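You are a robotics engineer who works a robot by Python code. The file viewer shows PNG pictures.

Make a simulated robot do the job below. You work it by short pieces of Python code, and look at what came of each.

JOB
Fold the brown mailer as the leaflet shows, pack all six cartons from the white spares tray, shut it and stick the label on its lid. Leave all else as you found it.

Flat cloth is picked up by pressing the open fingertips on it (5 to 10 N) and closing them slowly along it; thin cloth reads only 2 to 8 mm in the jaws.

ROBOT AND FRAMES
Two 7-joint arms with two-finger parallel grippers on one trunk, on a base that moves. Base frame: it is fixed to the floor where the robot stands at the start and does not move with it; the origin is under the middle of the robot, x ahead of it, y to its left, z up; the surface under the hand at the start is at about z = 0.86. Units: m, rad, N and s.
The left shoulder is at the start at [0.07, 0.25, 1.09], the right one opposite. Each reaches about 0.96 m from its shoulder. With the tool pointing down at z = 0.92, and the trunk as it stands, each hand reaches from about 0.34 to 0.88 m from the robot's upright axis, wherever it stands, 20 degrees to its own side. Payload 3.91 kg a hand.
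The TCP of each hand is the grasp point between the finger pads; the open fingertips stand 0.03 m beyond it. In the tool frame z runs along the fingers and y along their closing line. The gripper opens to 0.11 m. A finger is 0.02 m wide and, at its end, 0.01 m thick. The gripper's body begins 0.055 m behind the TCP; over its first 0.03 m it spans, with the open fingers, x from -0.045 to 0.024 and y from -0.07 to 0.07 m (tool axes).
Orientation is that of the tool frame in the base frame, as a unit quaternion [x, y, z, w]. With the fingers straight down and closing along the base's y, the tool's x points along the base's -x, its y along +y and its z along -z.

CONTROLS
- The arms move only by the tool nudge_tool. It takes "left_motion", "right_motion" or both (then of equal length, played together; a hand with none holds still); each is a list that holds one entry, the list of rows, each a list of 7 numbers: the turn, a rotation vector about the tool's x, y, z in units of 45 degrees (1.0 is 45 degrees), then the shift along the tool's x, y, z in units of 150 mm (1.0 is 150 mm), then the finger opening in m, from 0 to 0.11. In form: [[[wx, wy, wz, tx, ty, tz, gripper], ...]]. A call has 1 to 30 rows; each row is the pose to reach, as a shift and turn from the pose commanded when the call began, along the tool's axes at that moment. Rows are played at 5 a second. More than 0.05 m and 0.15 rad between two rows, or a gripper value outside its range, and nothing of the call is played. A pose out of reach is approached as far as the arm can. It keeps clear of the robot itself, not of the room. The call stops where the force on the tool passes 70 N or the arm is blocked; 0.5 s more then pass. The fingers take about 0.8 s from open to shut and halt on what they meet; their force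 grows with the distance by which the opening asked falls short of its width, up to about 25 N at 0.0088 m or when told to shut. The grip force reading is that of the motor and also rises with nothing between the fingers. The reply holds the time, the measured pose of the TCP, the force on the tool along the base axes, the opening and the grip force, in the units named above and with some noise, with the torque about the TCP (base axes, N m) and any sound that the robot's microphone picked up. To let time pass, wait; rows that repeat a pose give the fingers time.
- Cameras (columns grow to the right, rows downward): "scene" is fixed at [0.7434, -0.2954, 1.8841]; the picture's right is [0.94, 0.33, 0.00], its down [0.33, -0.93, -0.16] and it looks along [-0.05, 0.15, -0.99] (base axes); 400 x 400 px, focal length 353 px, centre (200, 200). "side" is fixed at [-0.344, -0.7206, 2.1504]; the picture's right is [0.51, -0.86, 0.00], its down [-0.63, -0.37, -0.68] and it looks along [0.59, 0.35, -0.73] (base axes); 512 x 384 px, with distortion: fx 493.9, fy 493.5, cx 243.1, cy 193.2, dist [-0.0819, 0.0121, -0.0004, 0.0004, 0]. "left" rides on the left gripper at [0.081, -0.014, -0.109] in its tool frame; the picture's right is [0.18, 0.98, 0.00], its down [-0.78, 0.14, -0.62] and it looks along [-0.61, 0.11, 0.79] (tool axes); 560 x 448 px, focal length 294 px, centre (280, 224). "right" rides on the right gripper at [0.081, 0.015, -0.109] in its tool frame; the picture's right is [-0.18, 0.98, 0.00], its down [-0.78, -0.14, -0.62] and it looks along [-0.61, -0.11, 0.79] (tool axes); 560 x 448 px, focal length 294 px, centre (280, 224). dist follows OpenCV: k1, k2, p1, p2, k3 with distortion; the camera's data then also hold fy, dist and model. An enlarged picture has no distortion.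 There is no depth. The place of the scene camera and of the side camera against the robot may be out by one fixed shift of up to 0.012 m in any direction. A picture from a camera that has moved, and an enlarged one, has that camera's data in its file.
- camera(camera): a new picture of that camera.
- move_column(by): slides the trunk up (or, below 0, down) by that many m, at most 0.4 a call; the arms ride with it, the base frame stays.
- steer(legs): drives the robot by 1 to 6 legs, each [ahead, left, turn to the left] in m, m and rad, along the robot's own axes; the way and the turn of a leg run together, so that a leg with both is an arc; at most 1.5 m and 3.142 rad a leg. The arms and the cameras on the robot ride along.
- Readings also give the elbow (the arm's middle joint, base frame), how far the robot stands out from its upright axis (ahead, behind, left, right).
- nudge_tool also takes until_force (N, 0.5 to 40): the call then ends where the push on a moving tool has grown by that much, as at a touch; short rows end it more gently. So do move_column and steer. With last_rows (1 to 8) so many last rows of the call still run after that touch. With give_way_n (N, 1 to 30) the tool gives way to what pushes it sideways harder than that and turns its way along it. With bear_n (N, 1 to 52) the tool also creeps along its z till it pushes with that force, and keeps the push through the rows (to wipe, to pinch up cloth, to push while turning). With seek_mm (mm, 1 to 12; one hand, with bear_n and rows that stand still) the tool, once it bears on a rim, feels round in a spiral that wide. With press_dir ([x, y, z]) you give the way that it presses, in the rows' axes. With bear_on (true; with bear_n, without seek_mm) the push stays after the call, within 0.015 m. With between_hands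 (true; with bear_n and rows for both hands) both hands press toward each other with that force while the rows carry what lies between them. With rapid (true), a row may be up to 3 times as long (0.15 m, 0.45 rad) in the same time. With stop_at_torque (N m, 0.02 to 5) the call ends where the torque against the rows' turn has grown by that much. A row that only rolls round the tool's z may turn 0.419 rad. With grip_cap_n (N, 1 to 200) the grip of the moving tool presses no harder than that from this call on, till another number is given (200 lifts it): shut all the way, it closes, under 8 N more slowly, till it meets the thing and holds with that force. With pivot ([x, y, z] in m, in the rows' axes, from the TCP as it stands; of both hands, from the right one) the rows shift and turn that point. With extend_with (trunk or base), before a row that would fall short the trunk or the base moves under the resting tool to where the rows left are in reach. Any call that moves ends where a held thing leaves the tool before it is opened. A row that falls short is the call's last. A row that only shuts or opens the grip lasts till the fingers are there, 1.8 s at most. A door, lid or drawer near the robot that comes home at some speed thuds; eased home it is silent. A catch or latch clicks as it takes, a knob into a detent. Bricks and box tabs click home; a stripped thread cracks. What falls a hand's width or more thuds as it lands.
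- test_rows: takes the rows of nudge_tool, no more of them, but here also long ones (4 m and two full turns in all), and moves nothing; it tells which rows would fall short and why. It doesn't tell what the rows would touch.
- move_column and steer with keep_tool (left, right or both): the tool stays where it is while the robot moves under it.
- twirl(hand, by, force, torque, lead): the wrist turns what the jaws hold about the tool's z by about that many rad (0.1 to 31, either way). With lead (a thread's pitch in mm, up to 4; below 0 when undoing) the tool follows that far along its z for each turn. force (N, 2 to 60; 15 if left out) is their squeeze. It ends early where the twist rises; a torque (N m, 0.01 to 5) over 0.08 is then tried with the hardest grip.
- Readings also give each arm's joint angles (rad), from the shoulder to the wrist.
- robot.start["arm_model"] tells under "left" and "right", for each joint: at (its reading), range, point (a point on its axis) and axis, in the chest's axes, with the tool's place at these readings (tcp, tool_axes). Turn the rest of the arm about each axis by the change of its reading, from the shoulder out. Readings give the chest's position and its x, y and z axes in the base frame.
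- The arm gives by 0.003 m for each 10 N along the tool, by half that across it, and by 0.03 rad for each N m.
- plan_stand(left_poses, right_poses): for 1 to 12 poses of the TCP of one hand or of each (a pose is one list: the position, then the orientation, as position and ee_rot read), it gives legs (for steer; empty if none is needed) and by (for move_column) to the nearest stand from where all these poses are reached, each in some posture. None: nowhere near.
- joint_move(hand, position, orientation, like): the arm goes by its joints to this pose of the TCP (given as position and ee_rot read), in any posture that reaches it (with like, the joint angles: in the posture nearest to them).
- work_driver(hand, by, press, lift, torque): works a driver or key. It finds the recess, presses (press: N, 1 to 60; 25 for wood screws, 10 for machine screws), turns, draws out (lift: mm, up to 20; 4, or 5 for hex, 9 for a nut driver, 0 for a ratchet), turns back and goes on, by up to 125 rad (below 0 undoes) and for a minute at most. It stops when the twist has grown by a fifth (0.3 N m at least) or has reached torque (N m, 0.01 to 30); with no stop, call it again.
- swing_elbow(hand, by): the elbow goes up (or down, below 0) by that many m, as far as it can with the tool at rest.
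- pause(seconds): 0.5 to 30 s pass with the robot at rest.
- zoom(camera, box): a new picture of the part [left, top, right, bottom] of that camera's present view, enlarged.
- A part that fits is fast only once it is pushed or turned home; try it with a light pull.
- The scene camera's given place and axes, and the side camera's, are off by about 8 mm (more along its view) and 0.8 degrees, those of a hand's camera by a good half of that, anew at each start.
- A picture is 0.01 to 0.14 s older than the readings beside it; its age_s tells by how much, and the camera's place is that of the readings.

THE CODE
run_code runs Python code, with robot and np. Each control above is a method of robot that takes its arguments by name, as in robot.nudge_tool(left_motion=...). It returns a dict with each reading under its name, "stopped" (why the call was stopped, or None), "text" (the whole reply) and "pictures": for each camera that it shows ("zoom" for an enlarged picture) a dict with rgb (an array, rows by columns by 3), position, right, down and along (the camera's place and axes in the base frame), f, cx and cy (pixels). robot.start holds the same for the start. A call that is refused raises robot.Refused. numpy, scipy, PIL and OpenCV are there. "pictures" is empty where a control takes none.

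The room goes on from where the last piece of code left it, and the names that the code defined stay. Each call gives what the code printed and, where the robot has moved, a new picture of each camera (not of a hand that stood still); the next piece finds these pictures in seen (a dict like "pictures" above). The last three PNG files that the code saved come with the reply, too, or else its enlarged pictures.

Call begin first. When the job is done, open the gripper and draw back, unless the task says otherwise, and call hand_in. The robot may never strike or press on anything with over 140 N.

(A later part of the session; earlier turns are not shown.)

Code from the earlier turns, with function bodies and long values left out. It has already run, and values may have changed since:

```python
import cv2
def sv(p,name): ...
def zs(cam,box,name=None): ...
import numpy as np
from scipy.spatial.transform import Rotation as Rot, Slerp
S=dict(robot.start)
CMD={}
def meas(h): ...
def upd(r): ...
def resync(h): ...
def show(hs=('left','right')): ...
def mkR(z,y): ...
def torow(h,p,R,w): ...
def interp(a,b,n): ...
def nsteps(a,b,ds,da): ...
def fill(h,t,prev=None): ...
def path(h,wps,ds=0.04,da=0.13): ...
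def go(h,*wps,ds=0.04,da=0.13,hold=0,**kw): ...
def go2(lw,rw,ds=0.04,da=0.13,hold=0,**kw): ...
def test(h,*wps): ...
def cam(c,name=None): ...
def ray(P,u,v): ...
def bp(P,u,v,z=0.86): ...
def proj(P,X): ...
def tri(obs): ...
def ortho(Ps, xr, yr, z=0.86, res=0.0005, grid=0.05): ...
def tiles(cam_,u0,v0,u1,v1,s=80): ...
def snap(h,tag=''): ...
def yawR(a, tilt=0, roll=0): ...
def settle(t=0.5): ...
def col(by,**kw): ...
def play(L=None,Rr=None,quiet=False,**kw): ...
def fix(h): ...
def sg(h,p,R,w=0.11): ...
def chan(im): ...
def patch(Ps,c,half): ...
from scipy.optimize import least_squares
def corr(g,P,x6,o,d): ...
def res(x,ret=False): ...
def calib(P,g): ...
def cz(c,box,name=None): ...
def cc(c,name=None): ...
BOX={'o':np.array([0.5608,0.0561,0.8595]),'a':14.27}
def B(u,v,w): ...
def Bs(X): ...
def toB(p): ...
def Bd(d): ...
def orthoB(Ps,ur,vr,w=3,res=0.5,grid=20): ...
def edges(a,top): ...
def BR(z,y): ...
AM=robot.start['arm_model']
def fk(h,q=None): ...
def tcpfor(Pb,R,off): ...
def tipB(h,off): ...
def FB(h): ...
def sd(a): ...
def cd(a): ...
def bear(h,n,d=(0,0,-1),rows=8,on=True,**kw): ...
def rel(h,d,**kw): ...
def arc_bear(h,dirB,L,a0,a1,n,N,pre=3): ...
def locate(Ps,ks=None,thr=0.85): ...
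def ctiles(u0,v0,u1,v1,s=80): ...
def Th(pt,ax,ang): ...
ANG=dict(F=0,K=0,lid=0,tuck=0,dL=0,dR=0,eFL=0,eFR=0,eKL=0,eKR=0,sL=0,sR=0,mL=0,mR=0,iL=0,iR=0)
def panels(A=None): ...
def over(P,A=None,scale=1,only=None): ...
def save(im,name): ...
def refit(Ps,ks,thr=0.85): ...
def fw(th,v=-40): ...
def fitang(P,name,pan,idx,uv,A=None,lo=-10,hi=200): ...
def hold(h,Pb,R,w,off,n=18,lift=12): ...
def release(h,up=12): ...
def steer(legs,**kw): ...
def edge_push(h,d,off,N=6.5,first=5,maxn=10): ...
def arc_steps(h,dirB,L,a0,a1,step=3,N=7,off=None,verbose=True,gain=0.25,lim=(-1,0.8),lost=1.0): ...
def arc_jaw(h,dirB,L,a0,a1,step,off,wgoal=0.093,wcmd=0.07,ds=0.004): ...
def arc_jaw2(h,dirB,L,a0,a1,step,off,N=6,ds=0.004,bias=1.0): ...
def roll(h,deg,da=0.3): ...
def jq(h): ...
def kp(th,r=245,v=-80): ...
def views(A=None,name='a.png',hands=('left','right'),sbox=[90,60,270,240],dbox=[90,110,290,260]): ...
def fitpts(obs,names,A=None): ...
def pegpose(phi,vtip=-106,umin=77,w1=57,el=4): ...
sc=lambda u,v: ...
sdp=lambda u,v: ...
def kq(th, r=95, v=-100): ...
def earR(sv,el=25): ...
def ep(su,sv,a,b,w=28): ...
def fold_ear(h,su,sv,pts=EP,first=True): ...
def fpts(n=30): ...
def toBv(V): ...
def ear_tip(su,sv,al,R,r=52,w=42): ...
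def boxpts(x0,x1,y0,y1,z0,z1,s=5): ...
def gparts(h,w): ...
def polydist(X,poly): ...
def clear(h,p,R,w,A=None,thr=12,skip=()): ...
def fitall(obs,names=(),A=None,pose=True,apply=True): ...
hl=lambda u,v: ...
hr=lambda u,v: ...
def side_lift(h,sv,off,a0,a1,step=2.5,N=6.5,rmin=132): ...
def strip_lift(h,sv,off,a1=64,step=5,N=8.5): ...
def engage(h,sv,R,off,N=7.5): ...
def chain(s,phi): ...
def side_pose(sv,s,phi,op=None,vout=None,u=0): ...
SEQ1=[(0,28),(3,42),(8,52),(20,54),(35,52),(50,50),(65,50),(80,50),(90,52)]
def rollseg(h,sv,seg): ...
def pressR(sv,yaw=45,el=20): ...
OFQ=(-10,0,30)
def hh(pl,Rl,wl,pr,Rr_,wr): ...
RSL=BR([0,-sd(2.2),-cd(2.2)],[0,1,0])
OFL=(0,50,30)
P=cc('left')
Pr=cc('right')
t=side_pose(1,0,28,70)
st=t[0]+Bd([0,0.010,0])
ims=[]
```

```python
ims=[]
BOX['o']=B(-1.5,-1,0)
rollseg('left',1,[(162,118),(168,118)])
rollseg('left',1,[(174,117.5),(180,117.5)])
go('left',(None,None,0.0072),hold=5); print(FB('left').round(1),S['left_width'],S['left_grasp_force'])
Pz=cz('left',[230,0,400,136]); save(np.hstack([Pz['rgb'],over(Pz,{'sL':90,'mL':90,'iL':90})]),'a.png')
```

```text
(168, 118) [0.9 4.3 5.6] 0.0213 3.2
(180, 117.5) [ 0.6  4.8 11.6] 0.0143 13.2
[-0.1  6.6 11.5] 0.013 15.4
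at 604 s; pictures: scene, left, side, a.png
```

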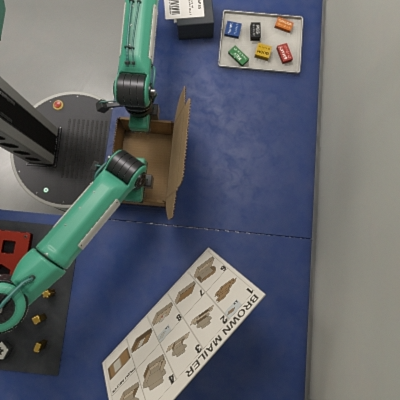

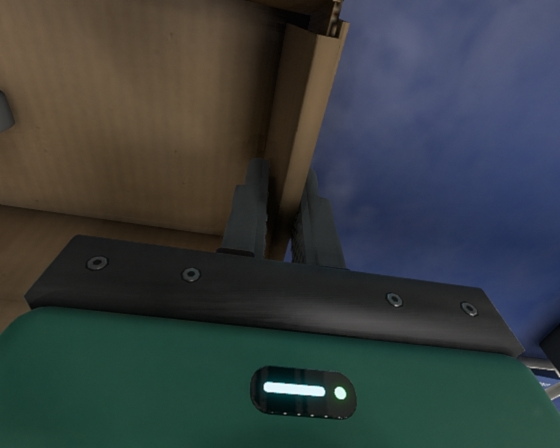

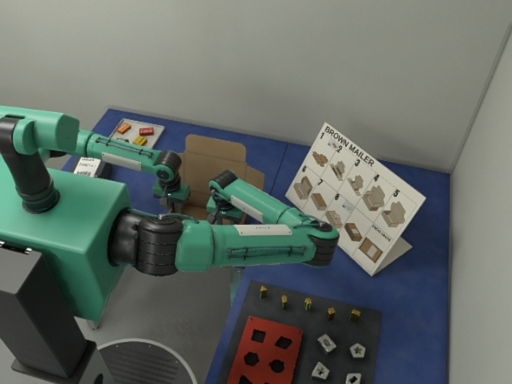

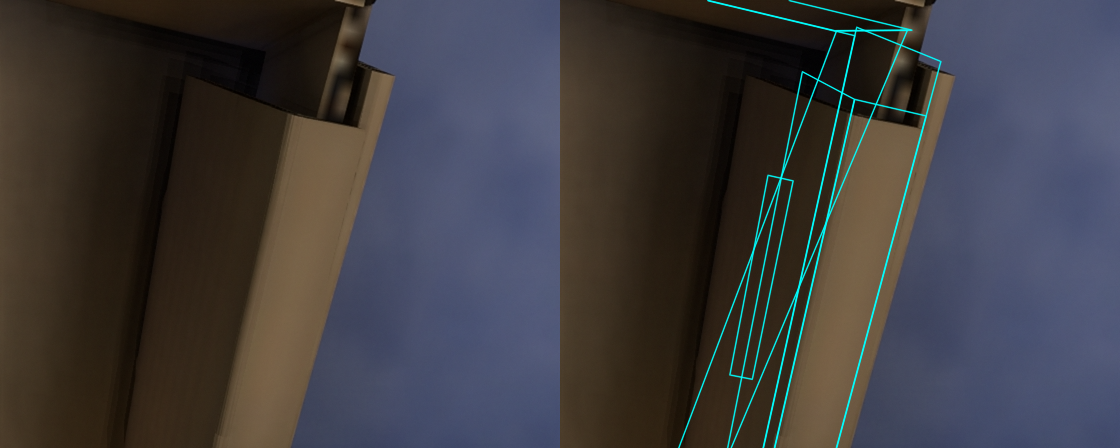

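```python
ims=[]
for i in range(3):
    r=rel('left',(0,0.7,2),hold=3); print(FB('left').round(1),S['left_width'],S['left_grasp_force'],toB(meas('left')[0]).round(1))
    ims.append(cz('left',[230,0,400,136])['rgb'])
    if S['left_width']<0.0097 or FB('left')[2]<1: break
save(np.hstack(ims),'a.png')
```

```text
[1.1 3.6 6.6] 0.0122 14.0 [  1.7 111.2  63.6]
[ 0.5  1.7 -1.7] 0.0115 12.1 [  2.1 112.5  64.8]
at 606 s; pictures: scene, side, a.png
```

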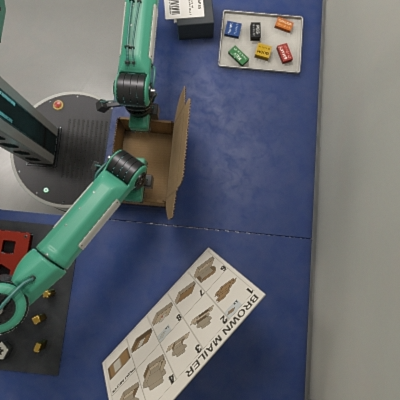

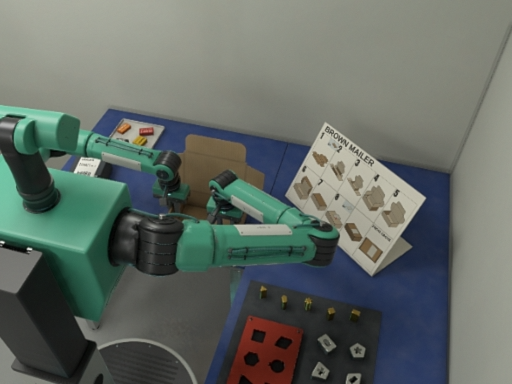

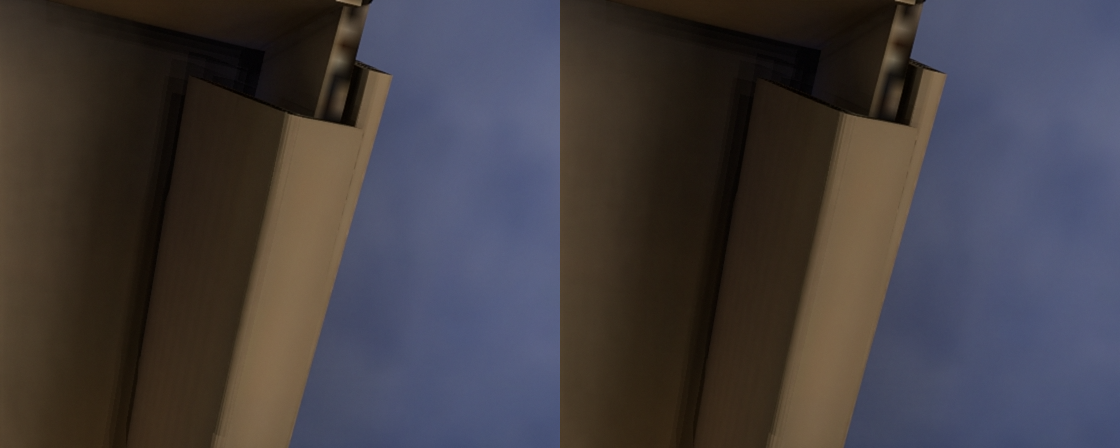

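```python
ims=[]
for w in (0.004,0.0):
    r=go('left',(None,None,w),hold=5); print(FB('left').round(1),S['left_width'],S['left_grasp_force'],toB(meas('left')[0]).round(1))
    ims.append(cz('left',[230,0,400,136])['rgb'])
    if 'click' in r['text']: break
save(np.hstack(ims),'a.png')
```

```text
[ 0.3  4.4 -0.1] 0.0089 15.2 [  1.9 114.   62.5]
[ 0.8  6.2 -0.5] 0.0085 24.9 [  1.9 114.   62.5]
at 609 s; pictures: scene, side, a.png
```

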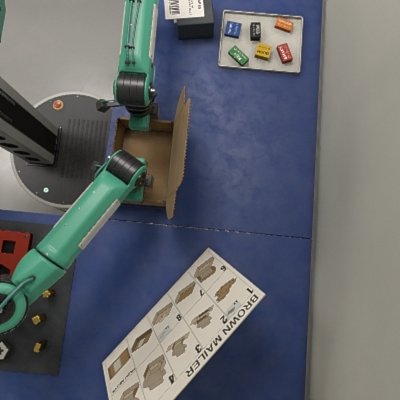

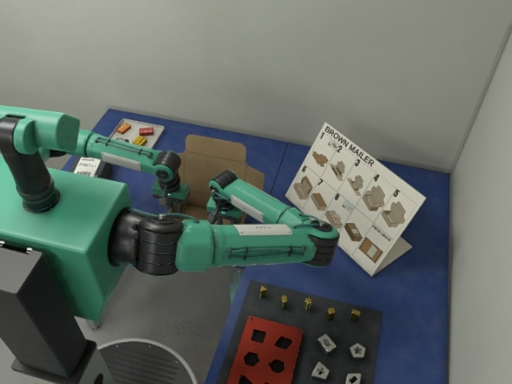

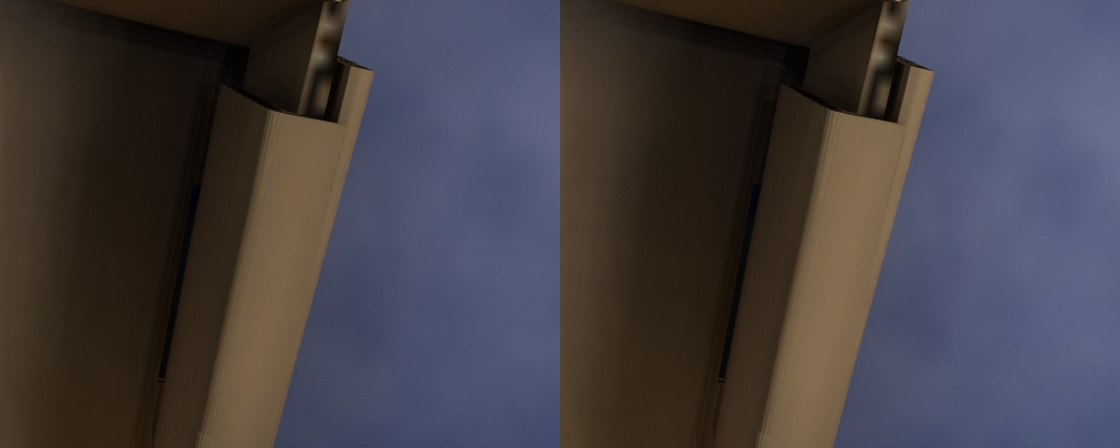

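```python
r=go('left',(None,None,0.0),hold=6,grip_cap_n=5); print(FB('left').round(1),S['left_width'],S['left_grasp_force'],toB(meas('left')[0]).round(1))
release('right',20); go('right',(B(0,-70,140),))
RQ=pressR(1,50,14)
W=[(B(-40,-100,190),BR([0,0,-1],[1,0,0]),0.0),(B(-40,-80,170),BR([0,0,-1],[.64,-.77,0])),(tcpfor((-60,25,110),RQ,OFQ),RQ),(tcpfor((-75,85,92),RQ,OFQ),),(tcpfor((-52,110,86),RQ,OFQ),)]
P_=path('right',W)
for t in P_[::3]+[P_[-1]]:
    c=hh(*CMD['left'],*t)+clear('right',*t)
    if c: print(toB(t[0]).round(),c)
r=test('right',*W); jq('right')
```

```text
[0.3 7.1 0.2] 0.0092 6.2 [  2.  113.8  62.5]
[-72.  93. 103.] ['Lfing-Rfing 32', 'Lbody-Rfing 22', 'Lcam-Rbody 23']
[-72.  93. 103.] ['Lfing-Rfing 32', 'Lbody-Rfing 22', 'Lcam-Rbody 23']
every row is in reach
right q [1.124, 1.079, -1.314, 2.154, -1.827, 1.566, -2.077] elbow,wrist [[-201.0, -386.0, 327.0], [-5.0, -72.0, 321.0]]
at 613 s; pictures: scene, right, side
```

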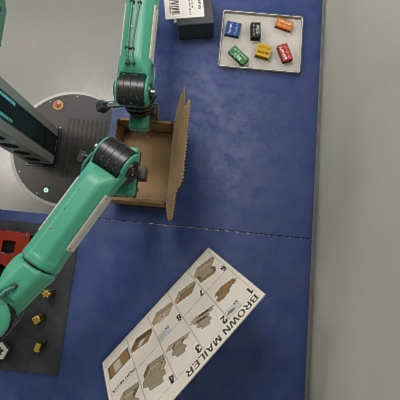

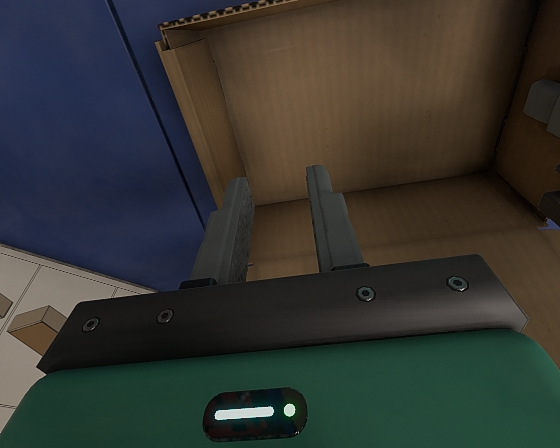

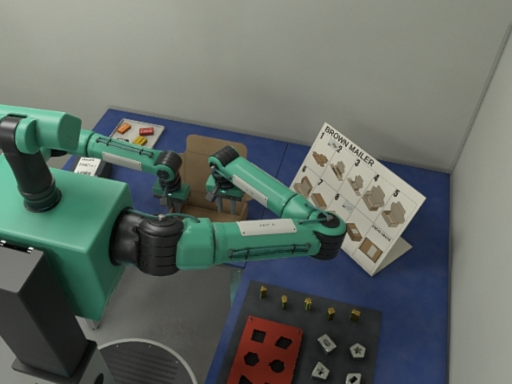

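```python
go('right',*W[:2]); jq('right')
go('right',W[2],hold=1); jq('right'); fix('right')
Pr=cc('right'); Pl=cc('left'); ANG.update(sL=90,mL=90,iL=90,eFL=90,eKL=90,eFR=90,eKR=90,F=86)
save(np.hstack([over(Pl,None,1.5),over(Pr,None,1.5)]),'a.png'); print(FB('left'),toB(meas('left')[0]))
```

```text
right q [1.096, 1.161, -1.208, 2.288, -1.759, 1.634, 0.408] elbow,wrist [[-228.0, -402.0, 332.0], [-43.0, -81.0, 352.0]]
  >> right hand out of reach, approached as far as the arm can: row 7 (row 7: joint 4 at its end (1 is at the shoulder); short by 0.01 m and 0.122 rad)
right q [0.738, 1.41, -1.218, 2.519, -2.449, 0.77, 0.648] elbow,wrist [[-327.0, -436.0, 350.0], [-159.0, -113.0, 280.0]]
[-0.0719  0.1218 -0.6   ] [  1.4879 111.4365  63.7   ]
at 620 s; pictures: scene, right, side, a.png
```

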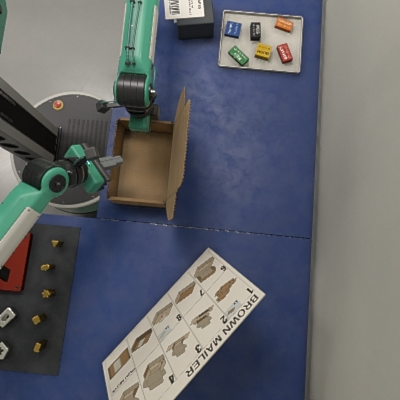

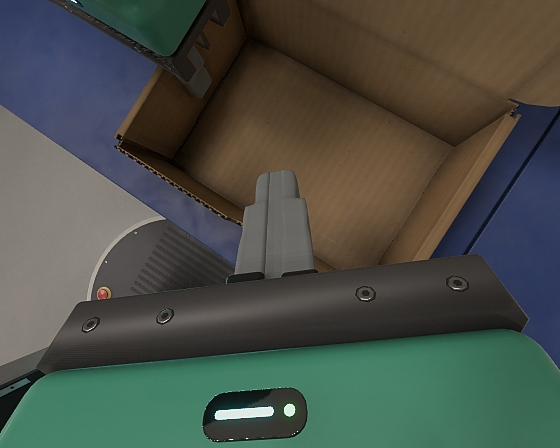

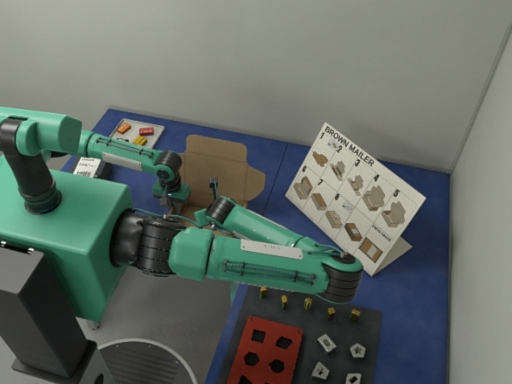

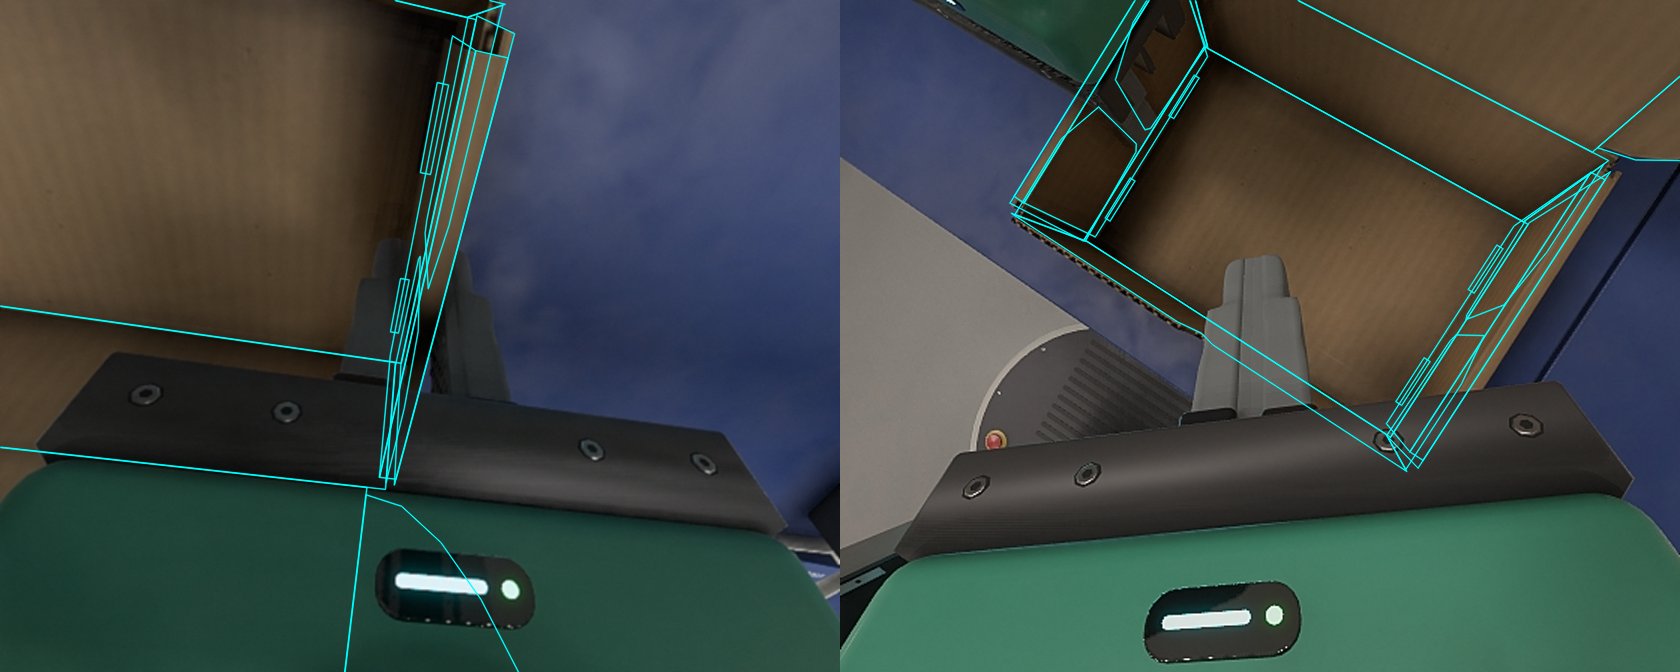

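```python
resync('right'); print(tipB('right',OFQ))
W=[(tcpfor((-25,15,100),RQ,OFQ),RQ),(tcpfor((-68,75,92),RQ,OFQ),),(tcpfor((-52,109,86),RQ,OFQ),)]
P_=path('right',W,ds=0.015,da=0.06)
for t in P_[::2]+[P_[-1]]:
    c=hh(*CMD['left'],*t)+clear('right',*t)
    if c: print(toB(t[0]).round(),c)
r=test('right',*W)
if 'every row' in r['text']:
    go('right',W[0],ds=0.02,da=0.08,hold=1); jq('right'); fix('right')
    go('right',*W[1:],ds=0.015,hold=2); jq('right'); print(tipB('right',OFQ),FB('right'),FB('left'))
    Pz=cz('left',[180,0,480,240]); Pr=cc('right'); save(np.hstack([over(Pz,None,1.5,only=['iL','F','mL']),over(Pr,None,1.5)]),'a.png')
```

```text
[-49.841  -23.2701 108.2999]
[-50. -13. 124.] ['Lbody-Rfing 31']
[-48.  -7. 121.] ['Lbody-Rfing 25']
[-45.  -2. 117.] ['Lbody-Rfing 19']
[-63.  22. 114.] ['Lbody-Rfing 12']
[-80.  46. 111.] ['Lbody-Rfing 26']
[-83.  69. 107.] ['Lbody-Rfing 30']
[-72.  92. 103.] ['Lfing-Rfing 32', 'Lbody-Rfing 22', 'Lcam-Rbody 23', 'fing-sL 11', 'fing-mL 11', 'fing-iL 11']
[-72.  92. 103.] ['Lfing-Rfing 32', 'Lbody-Rfing 22', 'Lcam-Rbody 23', 'fing-sL 11', 'fing-mL 11', 'fing-iL 11']
every row is in reach
right q [-0.393, 0.981, -0.278, 2.374, -2.883, 0.239, 0.436] elbow,wrist [[-459.0, -375.0, 190.0], [-192.0, -119.0, 164.0]]
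  >> the right forearm leant on something, up to 26 N | stops so far: 1 | stopped in row 9 (right hand): the arm was blocked (forearm on something outside); the commanded pose is now the measured one
STOPPED stopped in row 9 (right hand): the arm was blocked (forearm on something outside); the commanded pose is now the measured one
right q [-0.452, 0.538, -0.283, 2.426, -2.618, 0.478, -0.19] elbow,wrist [[-526.0, -246.0, 88.0], [-223.0, -43.0, 153.0]]
[-56.3723  93.4516  89.0946] [ 0.2905 -0.0748  0.5   ] [ 0.3317 -1.118  -0.4   ]
at 626 s; pictures: scene, right, side, a.png
```

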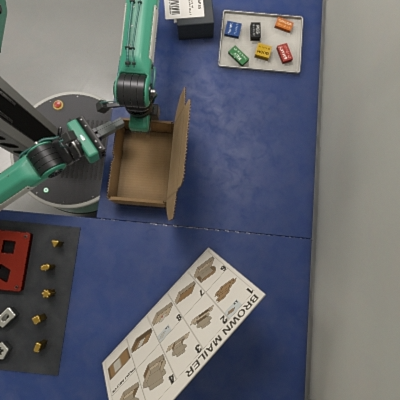

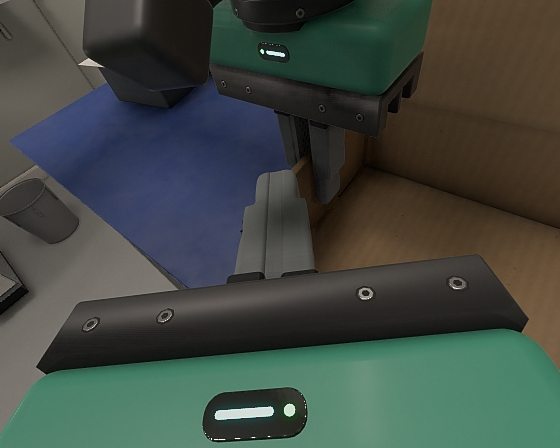

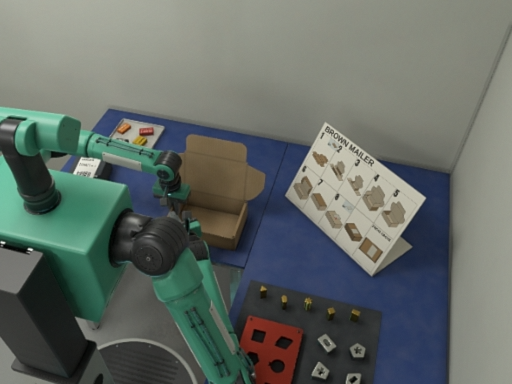

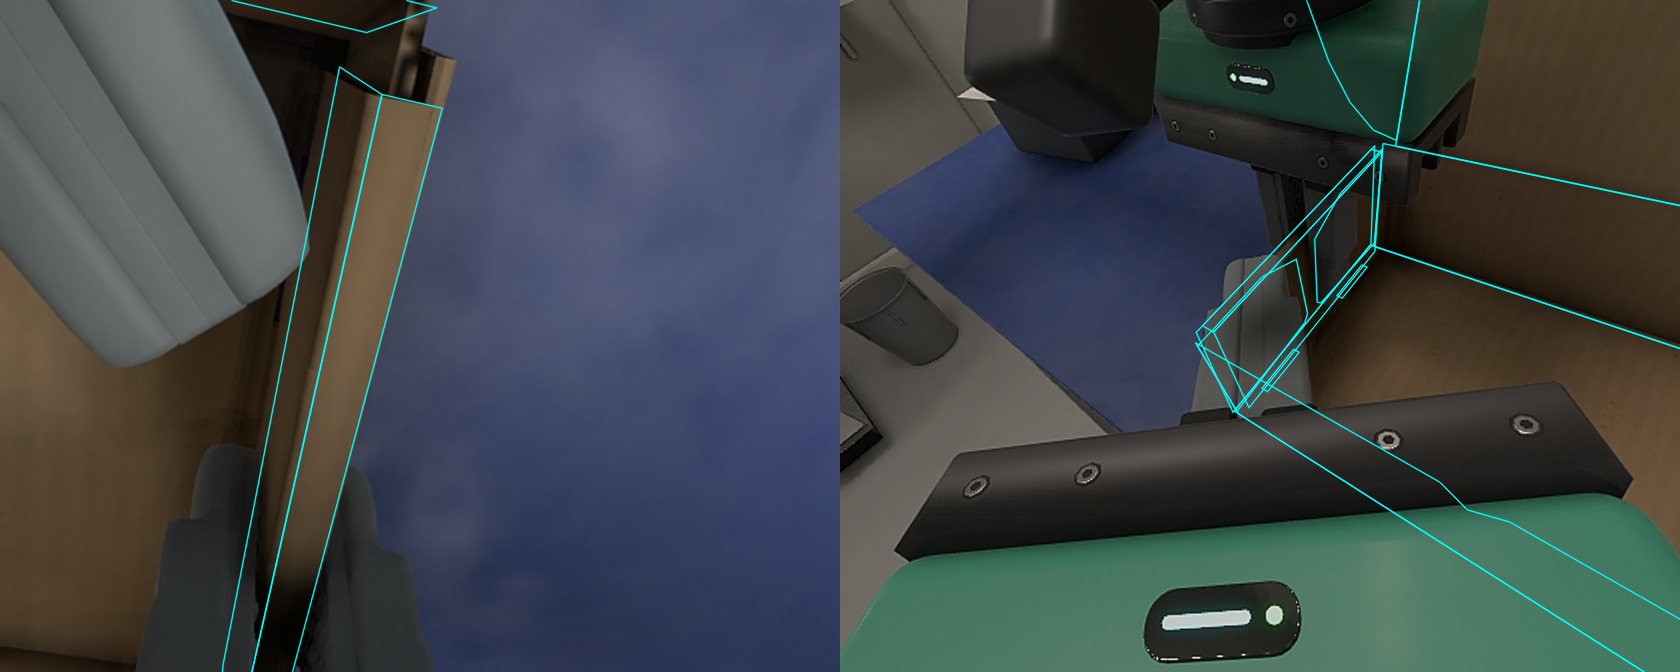

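```python
def swing(h,by):
    r=robot.swing_elbow(hand=h,by=by); upd(r)
    print([l for l in r['text'].split('\n') if not any(l.startswith(k) for k in ('time:','left_','right_','trunk travel','robot x','stands out','chest ','left joints allow','right joints allow'))]); settle(); resync(h); jq(h); return r
print(S['right_elbow'],toB(S['right_elbow']))
swing('right',0.22)
print(tipB('right',OFQ),FB('right'),FB('left'))
now=cam('side')['rgb']; st=robot.start['pictures']['side']['rgb']
a=np.hstack([st[270:384,200:400],now[270:384,200:400]])
save(cv2.resize(a,None,fx=4,fy=4,interpolation=cv2.INTER_CUBIC),'a.png')
now=cam('scene')['rgb']
save(cv2.resize(now[200:400,0:100],None,fx=4,fy=4,interpolation=cv2.INTER_CUBIC),'b.png')
```

```text
[0.0583, -0.4502, 0.9478] [-523.4513 -244.094    88.3   ]
['right hand out of reach, approached as far as the arm can: row 1', 'the right forearm leant on something, up to 19 N', 'stops so far: 1']
right q [-0.412, 0.641, -0.358, 2.426, -2.805, 0.428, 0.051] elbow,wrist [[-503.0, -279.0, 103.0], [-222.0, -44.0, 153.0]]
[-57.3414  91.9093  88.9281] [-0.0058 -0.8246 -0.3   ] [ 0.0719 -0.1218  0.3   ]
at 627 s; pictures: scene, side, a.png, b.png
```

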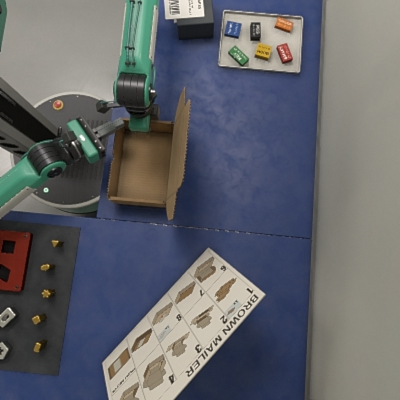

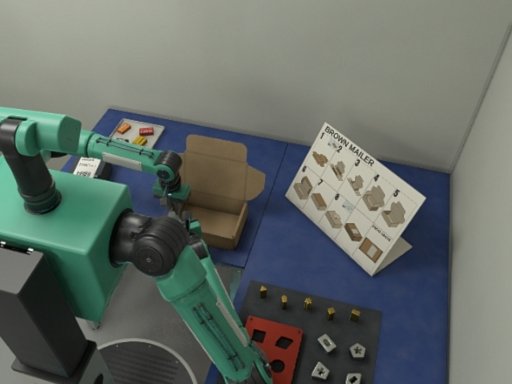

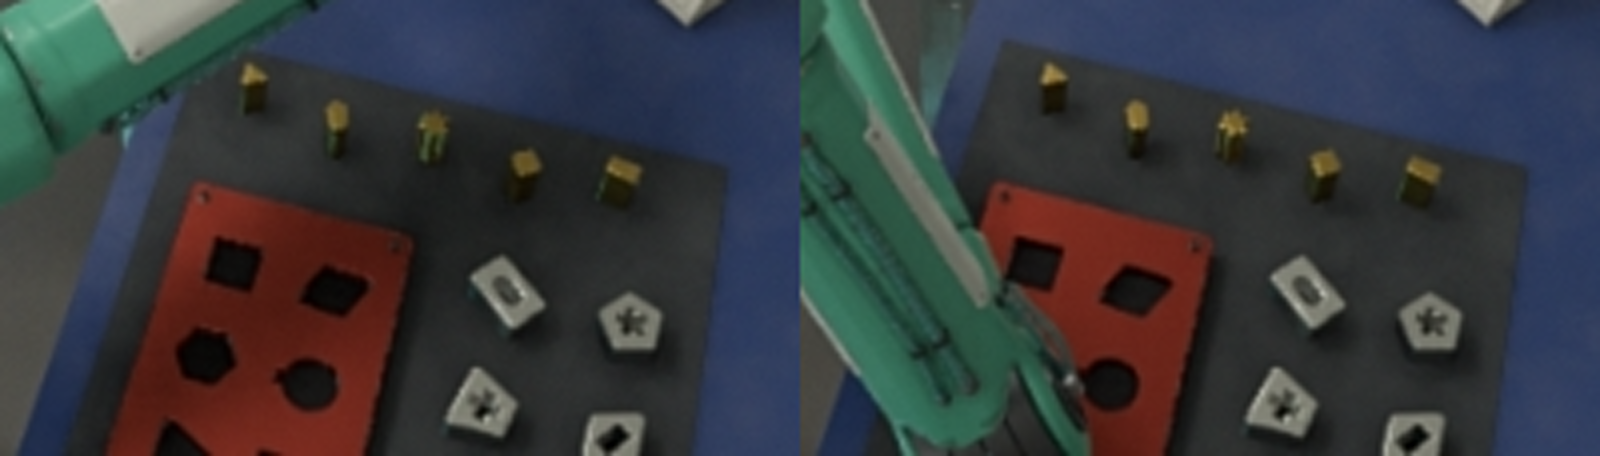

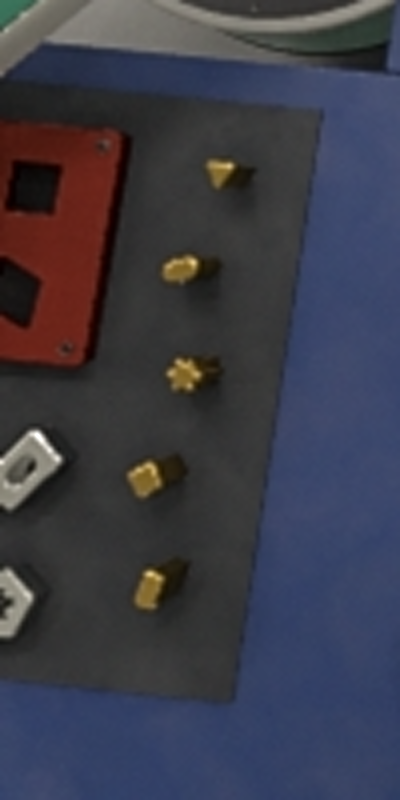

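```python
def extras(r): return [l for l in r['text'].split('\n') if not any(l.startswith(k) for k in ('time:','left_','right_','trunk travel','robot x','stands out','chest ','left joints allow','right joints allow'))]
r=col(0.02,keep_tool='left'); print(extras(r)); jq('right'); print(toB(meas('left')[0]),FB('left'))
for i in range(5):
    e0=toB(S['right_elbow'])[2]
    r=rel('right',(7,-15,2),ds=0.008); jq('right')
    if r['stopped'] or toB(S['right_elbow'])[2]<e0-8: break
print(tipB('right',OFQ))
```

```text
['stops so far: 1']
right q [-0.407, 0.649, -0.361, 2.431, -2.819, 0.429, 0.073] elbow,wrist [[-502.0, -282.0, 121.0], [-223.0, -44.0, 172.0]]
[  1.0756 111.4394  63.3   ] [ 0.2157 -0.3653 -0.6   ]
  >> stops so far: 1
right q [-0.421, 0.658, -0.309, 2.421, -2.71, 0.419, -0.007] elbow,wrist [[-505.0, -286.0, 127.0], [-217.0, -57.0, 174.0]]
  >> stops so far: 1
right q [-0.431, 0.672, -0.246, 2.409, -2.576, 0.41, -0.098] elbow,wrist [[-506.0, -291.0, 132.0], [-209.0, -74.0, 176.0]]
  >> stops so far: 1
right q [-0.438, 0.695, -0.197, 2.4, -2.477, 0.401, -0.155] elbow,wrist [[-505.0, -300.0, 138.0], [-202.0, -89.0, 179.0]]
  >> stops so far: 1
right q [-0.433, 0.747, -0.173, 2.386, -2.428, 0.374, -0.148] elbow,wrist [[-497.0, -316.0, 150.0], [-195.0, -103.0, 181.0]]
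  >> stops so far: 1
right q [-0.438, 0.808, -0.15, 2.367, -2.372, 0.332, -0.148] elbow,wrist [[-491.0, -333.0, 166.0], [-189.0, -119.0, 182.0]]
[-21.9221  17.3208 117.5281]
at 633 s; pictures: scene, right, side
```

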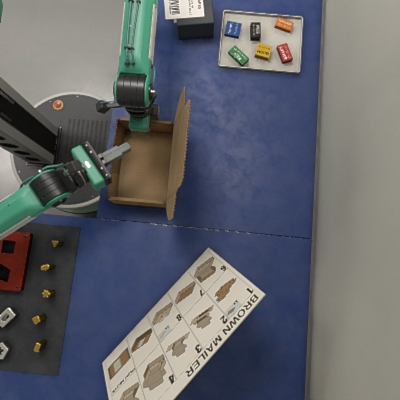

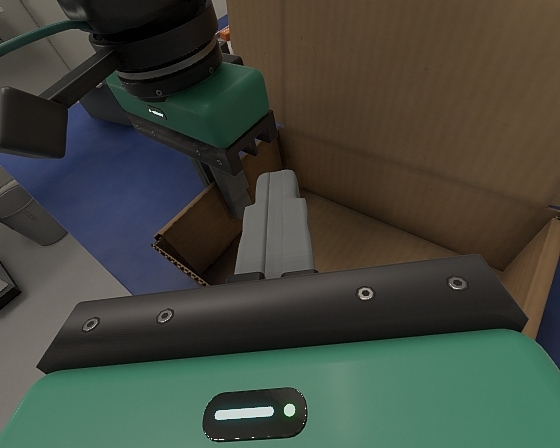

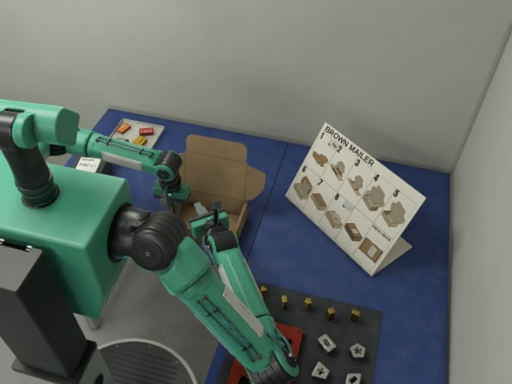

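```python
Rn=pressR(1,20,35)
for t in path('right',[(tcpfor((-30,-30,125),Rn,OFQ),Rn)],ds=0.015,da=0.12):
    e0=toB(S['right_elbow'])[2]; r=go('right',t,quiet=True); 
    if r['stopped'] or toB(S['right_elbow'])[2]<140: print('halt'); break
jq('right')
swing('right',0.15)
a=cz('left',[230,0,400,136])['rgb']
go('left',(None,None,0.015),hold=5,grip_cap_n=200); print(S['left_width'],S['left_grasp_force'],FB('left'))
b=cz('left',[230,0,400,136])['rgb']; save(np.hstack([a,b]),'a.png')
```

```text
right q [0.084, 1.375, -0.506, 2.238, -1.311, 0.574, -0.86] elbow,wrist [[-363.0, -437.0, 339.0], [-94.0, -195.0, 260.0]]
['right hand out of reach, approached as far as the arm can: row 1', 'stops so far: 1']
right q [1.901, 1.41, -2.477, 2.236, -0.89, 0.297, -1.189] elbow,wrist [[-311.0, -438.0, 438.0], [-94.0, -194.0, 261.0]]
  >> stops so far: 1
0.0154 1.2 [ 0.8936 -0.5399  0.2   ]
at 644 s; pictures: scene, right, left, side, a.png
```

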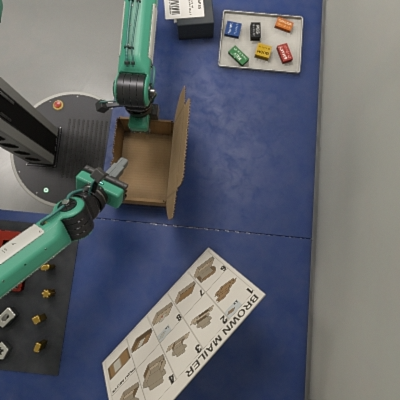

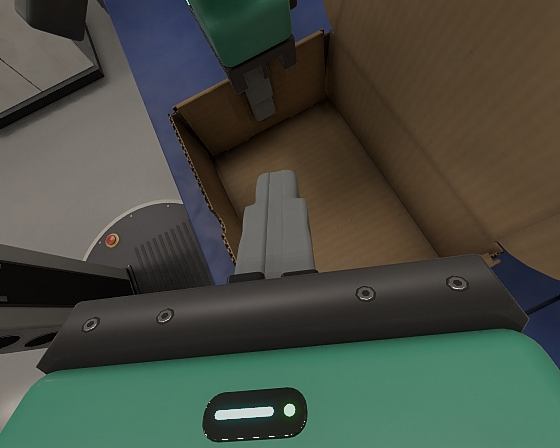

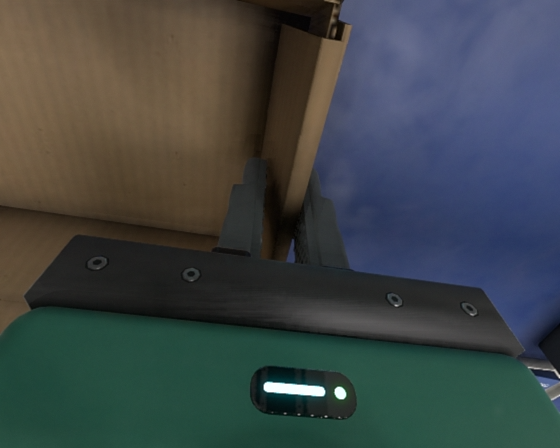

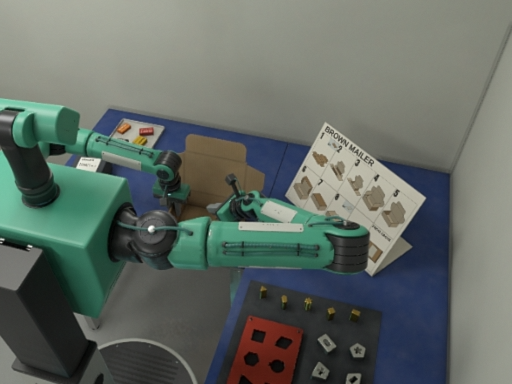

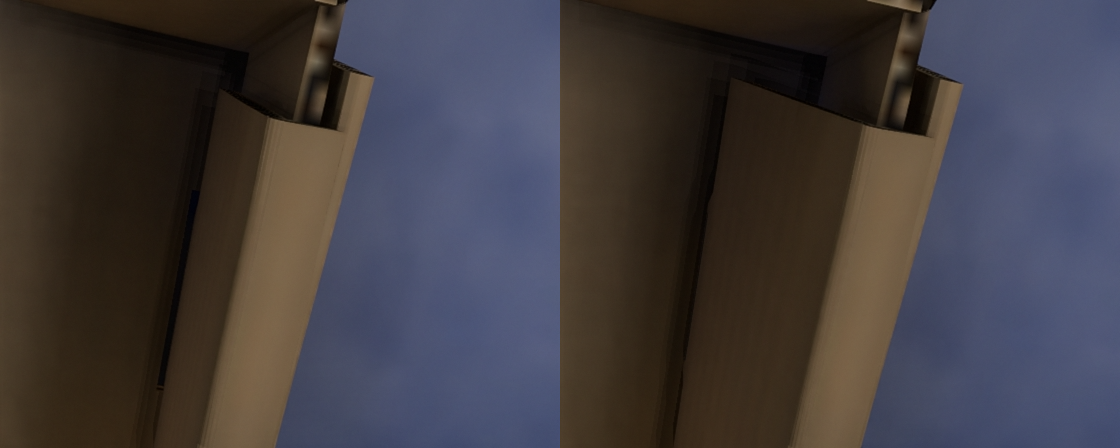

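```python
go('left',(None,None,0.004),hold=5); print(S['left_width'],S['left_grasp_force'],FB('left'))
def ik(h,p,R,q0,ez=None,wq=0.003):
    lo,hi=np.array(AM[h]['range']).T; q0=np.clip(np.array(q0,float),lo+1e-3,hi-1e-3)
    def f(q):
        P_,M=fk(h,q); out=[(P_[-1]-p)*10,(Rot.from_matrix(M)*R.inv()).as_rotvec(),(q-q0)*wq]
        if ez is not None: out.append([(P_[3][2]-ez)*1.0])
        return np.concatenate(out)
    s=least_squares(f,q0,bounds=(lo,hi)); P_,M=fk(h,s.x)
    return s.x,np.linalg.norm(P_[-1]-p)*1000,np.degrees((Rot.from_matrix(M)*R.inv()).magnitude()),toB(P_[3])
def rotbox(deg,c=(0,113,0)):
    C=B(*c); dR=Rot.from_euler('z',deg,degrees=True)
    return {'o':C+dR.apply(BOX['o']-C),'a':BOX['a']+deg}
Bk=dict(BOX)
for deg in (0,20,35,50):
    BOX.update(Bk); BOX.update(rotbox(deg)); R=pressR(1,50,14); p=tcpfor((-52,110,80),R,OFQ); BOX.update(Bk)
    for ez in (1.08,1.16,1.24):
        q,e,ea,el=ik('right',p,R,[0.7,1.0,-1.2,2.1,-0.5,0.6,-1.5],ez); print(deg,ez,q.round(2),round(e,1),round(ea,1),el.round())
```

```text
>> stops so far: 1
0.0087 14.6 [ 0.6031 -0.4651 -0.2   ]
0 1.08 [ 0.37  1.03 -1.35  2.34 -0.82 -0.64 -1.62] 0.0 0.0 [-304. -376.  220.]
0 1.16 [ 1.07  0.95 -2.15  2.34 -0.94 -0.96 -1.26] 0.0 0.0 [-179. -359.  300.]
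0 1.24 [ 1.4   0.73 -2.57  2.34 -0.93 -1.23 -1.03] 0.2 0.2 [ -91. -300.  361.]
20 1.08 [ 0.16  1.09 -0.95  2.23  0.58 -0.03 -3.  ] 0.2 0.3 [-345. -393.  235.]
20 1.16 [ 0.76  1.17 -1.64  2.23 -1.43 -0.25 -0.88] 0.0 0.0 [-269. -405.  300.]
20 1.24 [ 1.42  1.01 -2.44  2.23 -1.4  -0.62 -0.74] 0.0 0.0 [-169. -374.  380.]
35 1.08 [ 0.14  1.05 -0.75  2.09 -0.95  0.46 -1.47] 0.0 0.0 [-346. -385.  221.]
35 1.16 [ 0.71  1.18 -1.47  2.09 -0.11  0.29 -2.2 ] 0.0 0.0 [-275. -407.  300.]
35 1.24 [ 1.34  1.11 -2.21  2.09  0.79  0.4  -3.  ] 0.1 0.2 [-203. -394.  372.]
50 1.08 [ 0.32  1.02 -0.83  1.93 -0.83  0.8  -1.58] 0.0 0.0 [-305. -377.  221.]
50 1.16 [ 0.83  1.13 -1.48  1.93 -0.38  0.63 -1.94] 0.0 0.0 [-247. -396.  300.]
50 1.24 [ 1.4   1.05 -2.2   1.93  0.22  0.61 -2.44] 0.0 0.0 [-180. -382.  380.]
at 645 s; pictures: scene, left, side
```

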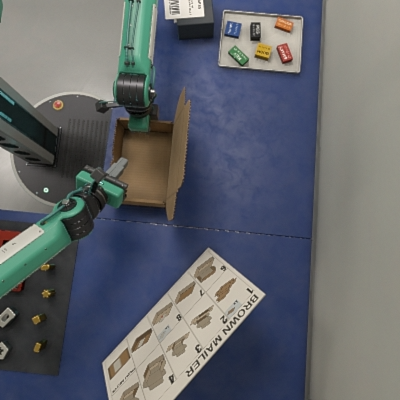

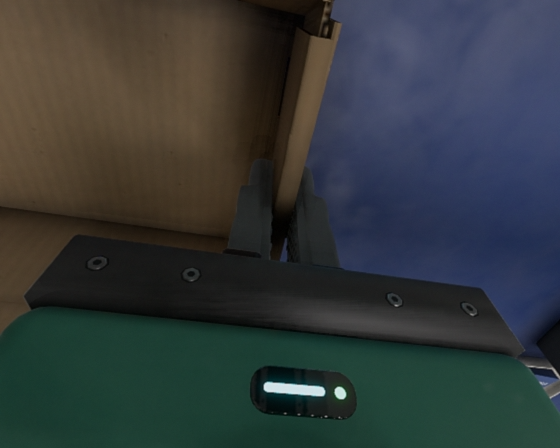

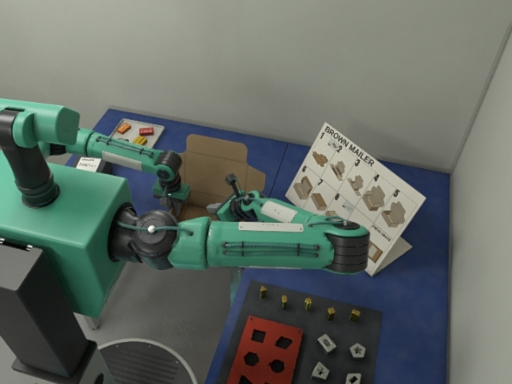

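```python
def sgo(h,*wps,ds=0.02,da=0.1,chunk=4,emin=190,**kw):
    """guarded move: short chunks, halts if the elbow sinks low"""
    P=path(h,wps,ds,da); r=None
    for i in range(0,len(P),chunk):
        seg=P[i:i+chunk]
        r=play(L=seg,quiet=True,**kw) if h=='left' else play(Rr=seg,quiet=True,**kw)
        ex=[l for l in extras(r) if not l.startswith('stops so far')]
        if ex: print('  >>',ex)
        if r['stopped'] or 'out of reach' in r['text']: print('HALT'); return False
        if (S[h+'_elbow'][2]-0.86)*1000<emin: print('HALT: elbow low',toB(S[h+'_elbow'])); return False
    return True
sgo('right',(tcpfor((-50,-70,135),Rn,OFQ),Rn)); jq('right')
def turn_box(h,deg,c,n=None,shift=(0,0,0)):
    resync(h); p0,R0,w=CMD[h]; C=B(*c); n=n or max(4,int(abs(deg)/3)); sh=Bd(shift)/1000
    P=[]
    for t in np.arange(1,n+1)/n:
        dR=Rot.from_euler('z',deg*t,degrees=True); P.append((C+sh*t+dR.apply(p0-C),dR*R0,w))
    P+=[P[-1]]*2
    r=play(L=P) if h=='left' else play(Rr=P)
    nb=rotbox(deg,c); nb['o']=nb['o']+sh; BOX.update(nb); print(FB(h),S[h+'_width'])
BOX['o']=B(0,-1.5,0)
turn_box('left',50,(0,113,0)); jq('left')
V=views(None,sbox=[90,70,270,250],dbox=[120,110,320,260])
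```

```text
right q [1.923, 1.595, -2.431, 2.234, -0.929, 0.489, -1.227] elbow,wrist [[-380.0, -447.0, 415.0], [-113.0, -235.0, 270.0]]
  >> stops so far: 1
[-0.0549 -0.5805 -0.4   ] 0.0087
left q [1.168, 0.099, -1.581, 1.637, 1.171, -1.548, 2.402] elbow,wrist [[261.0, 377.0, 274.0], [0.0, 114.0, 257.0]]
at 650 s; pictures: scene, right, left, side, a.png, ha.png
```

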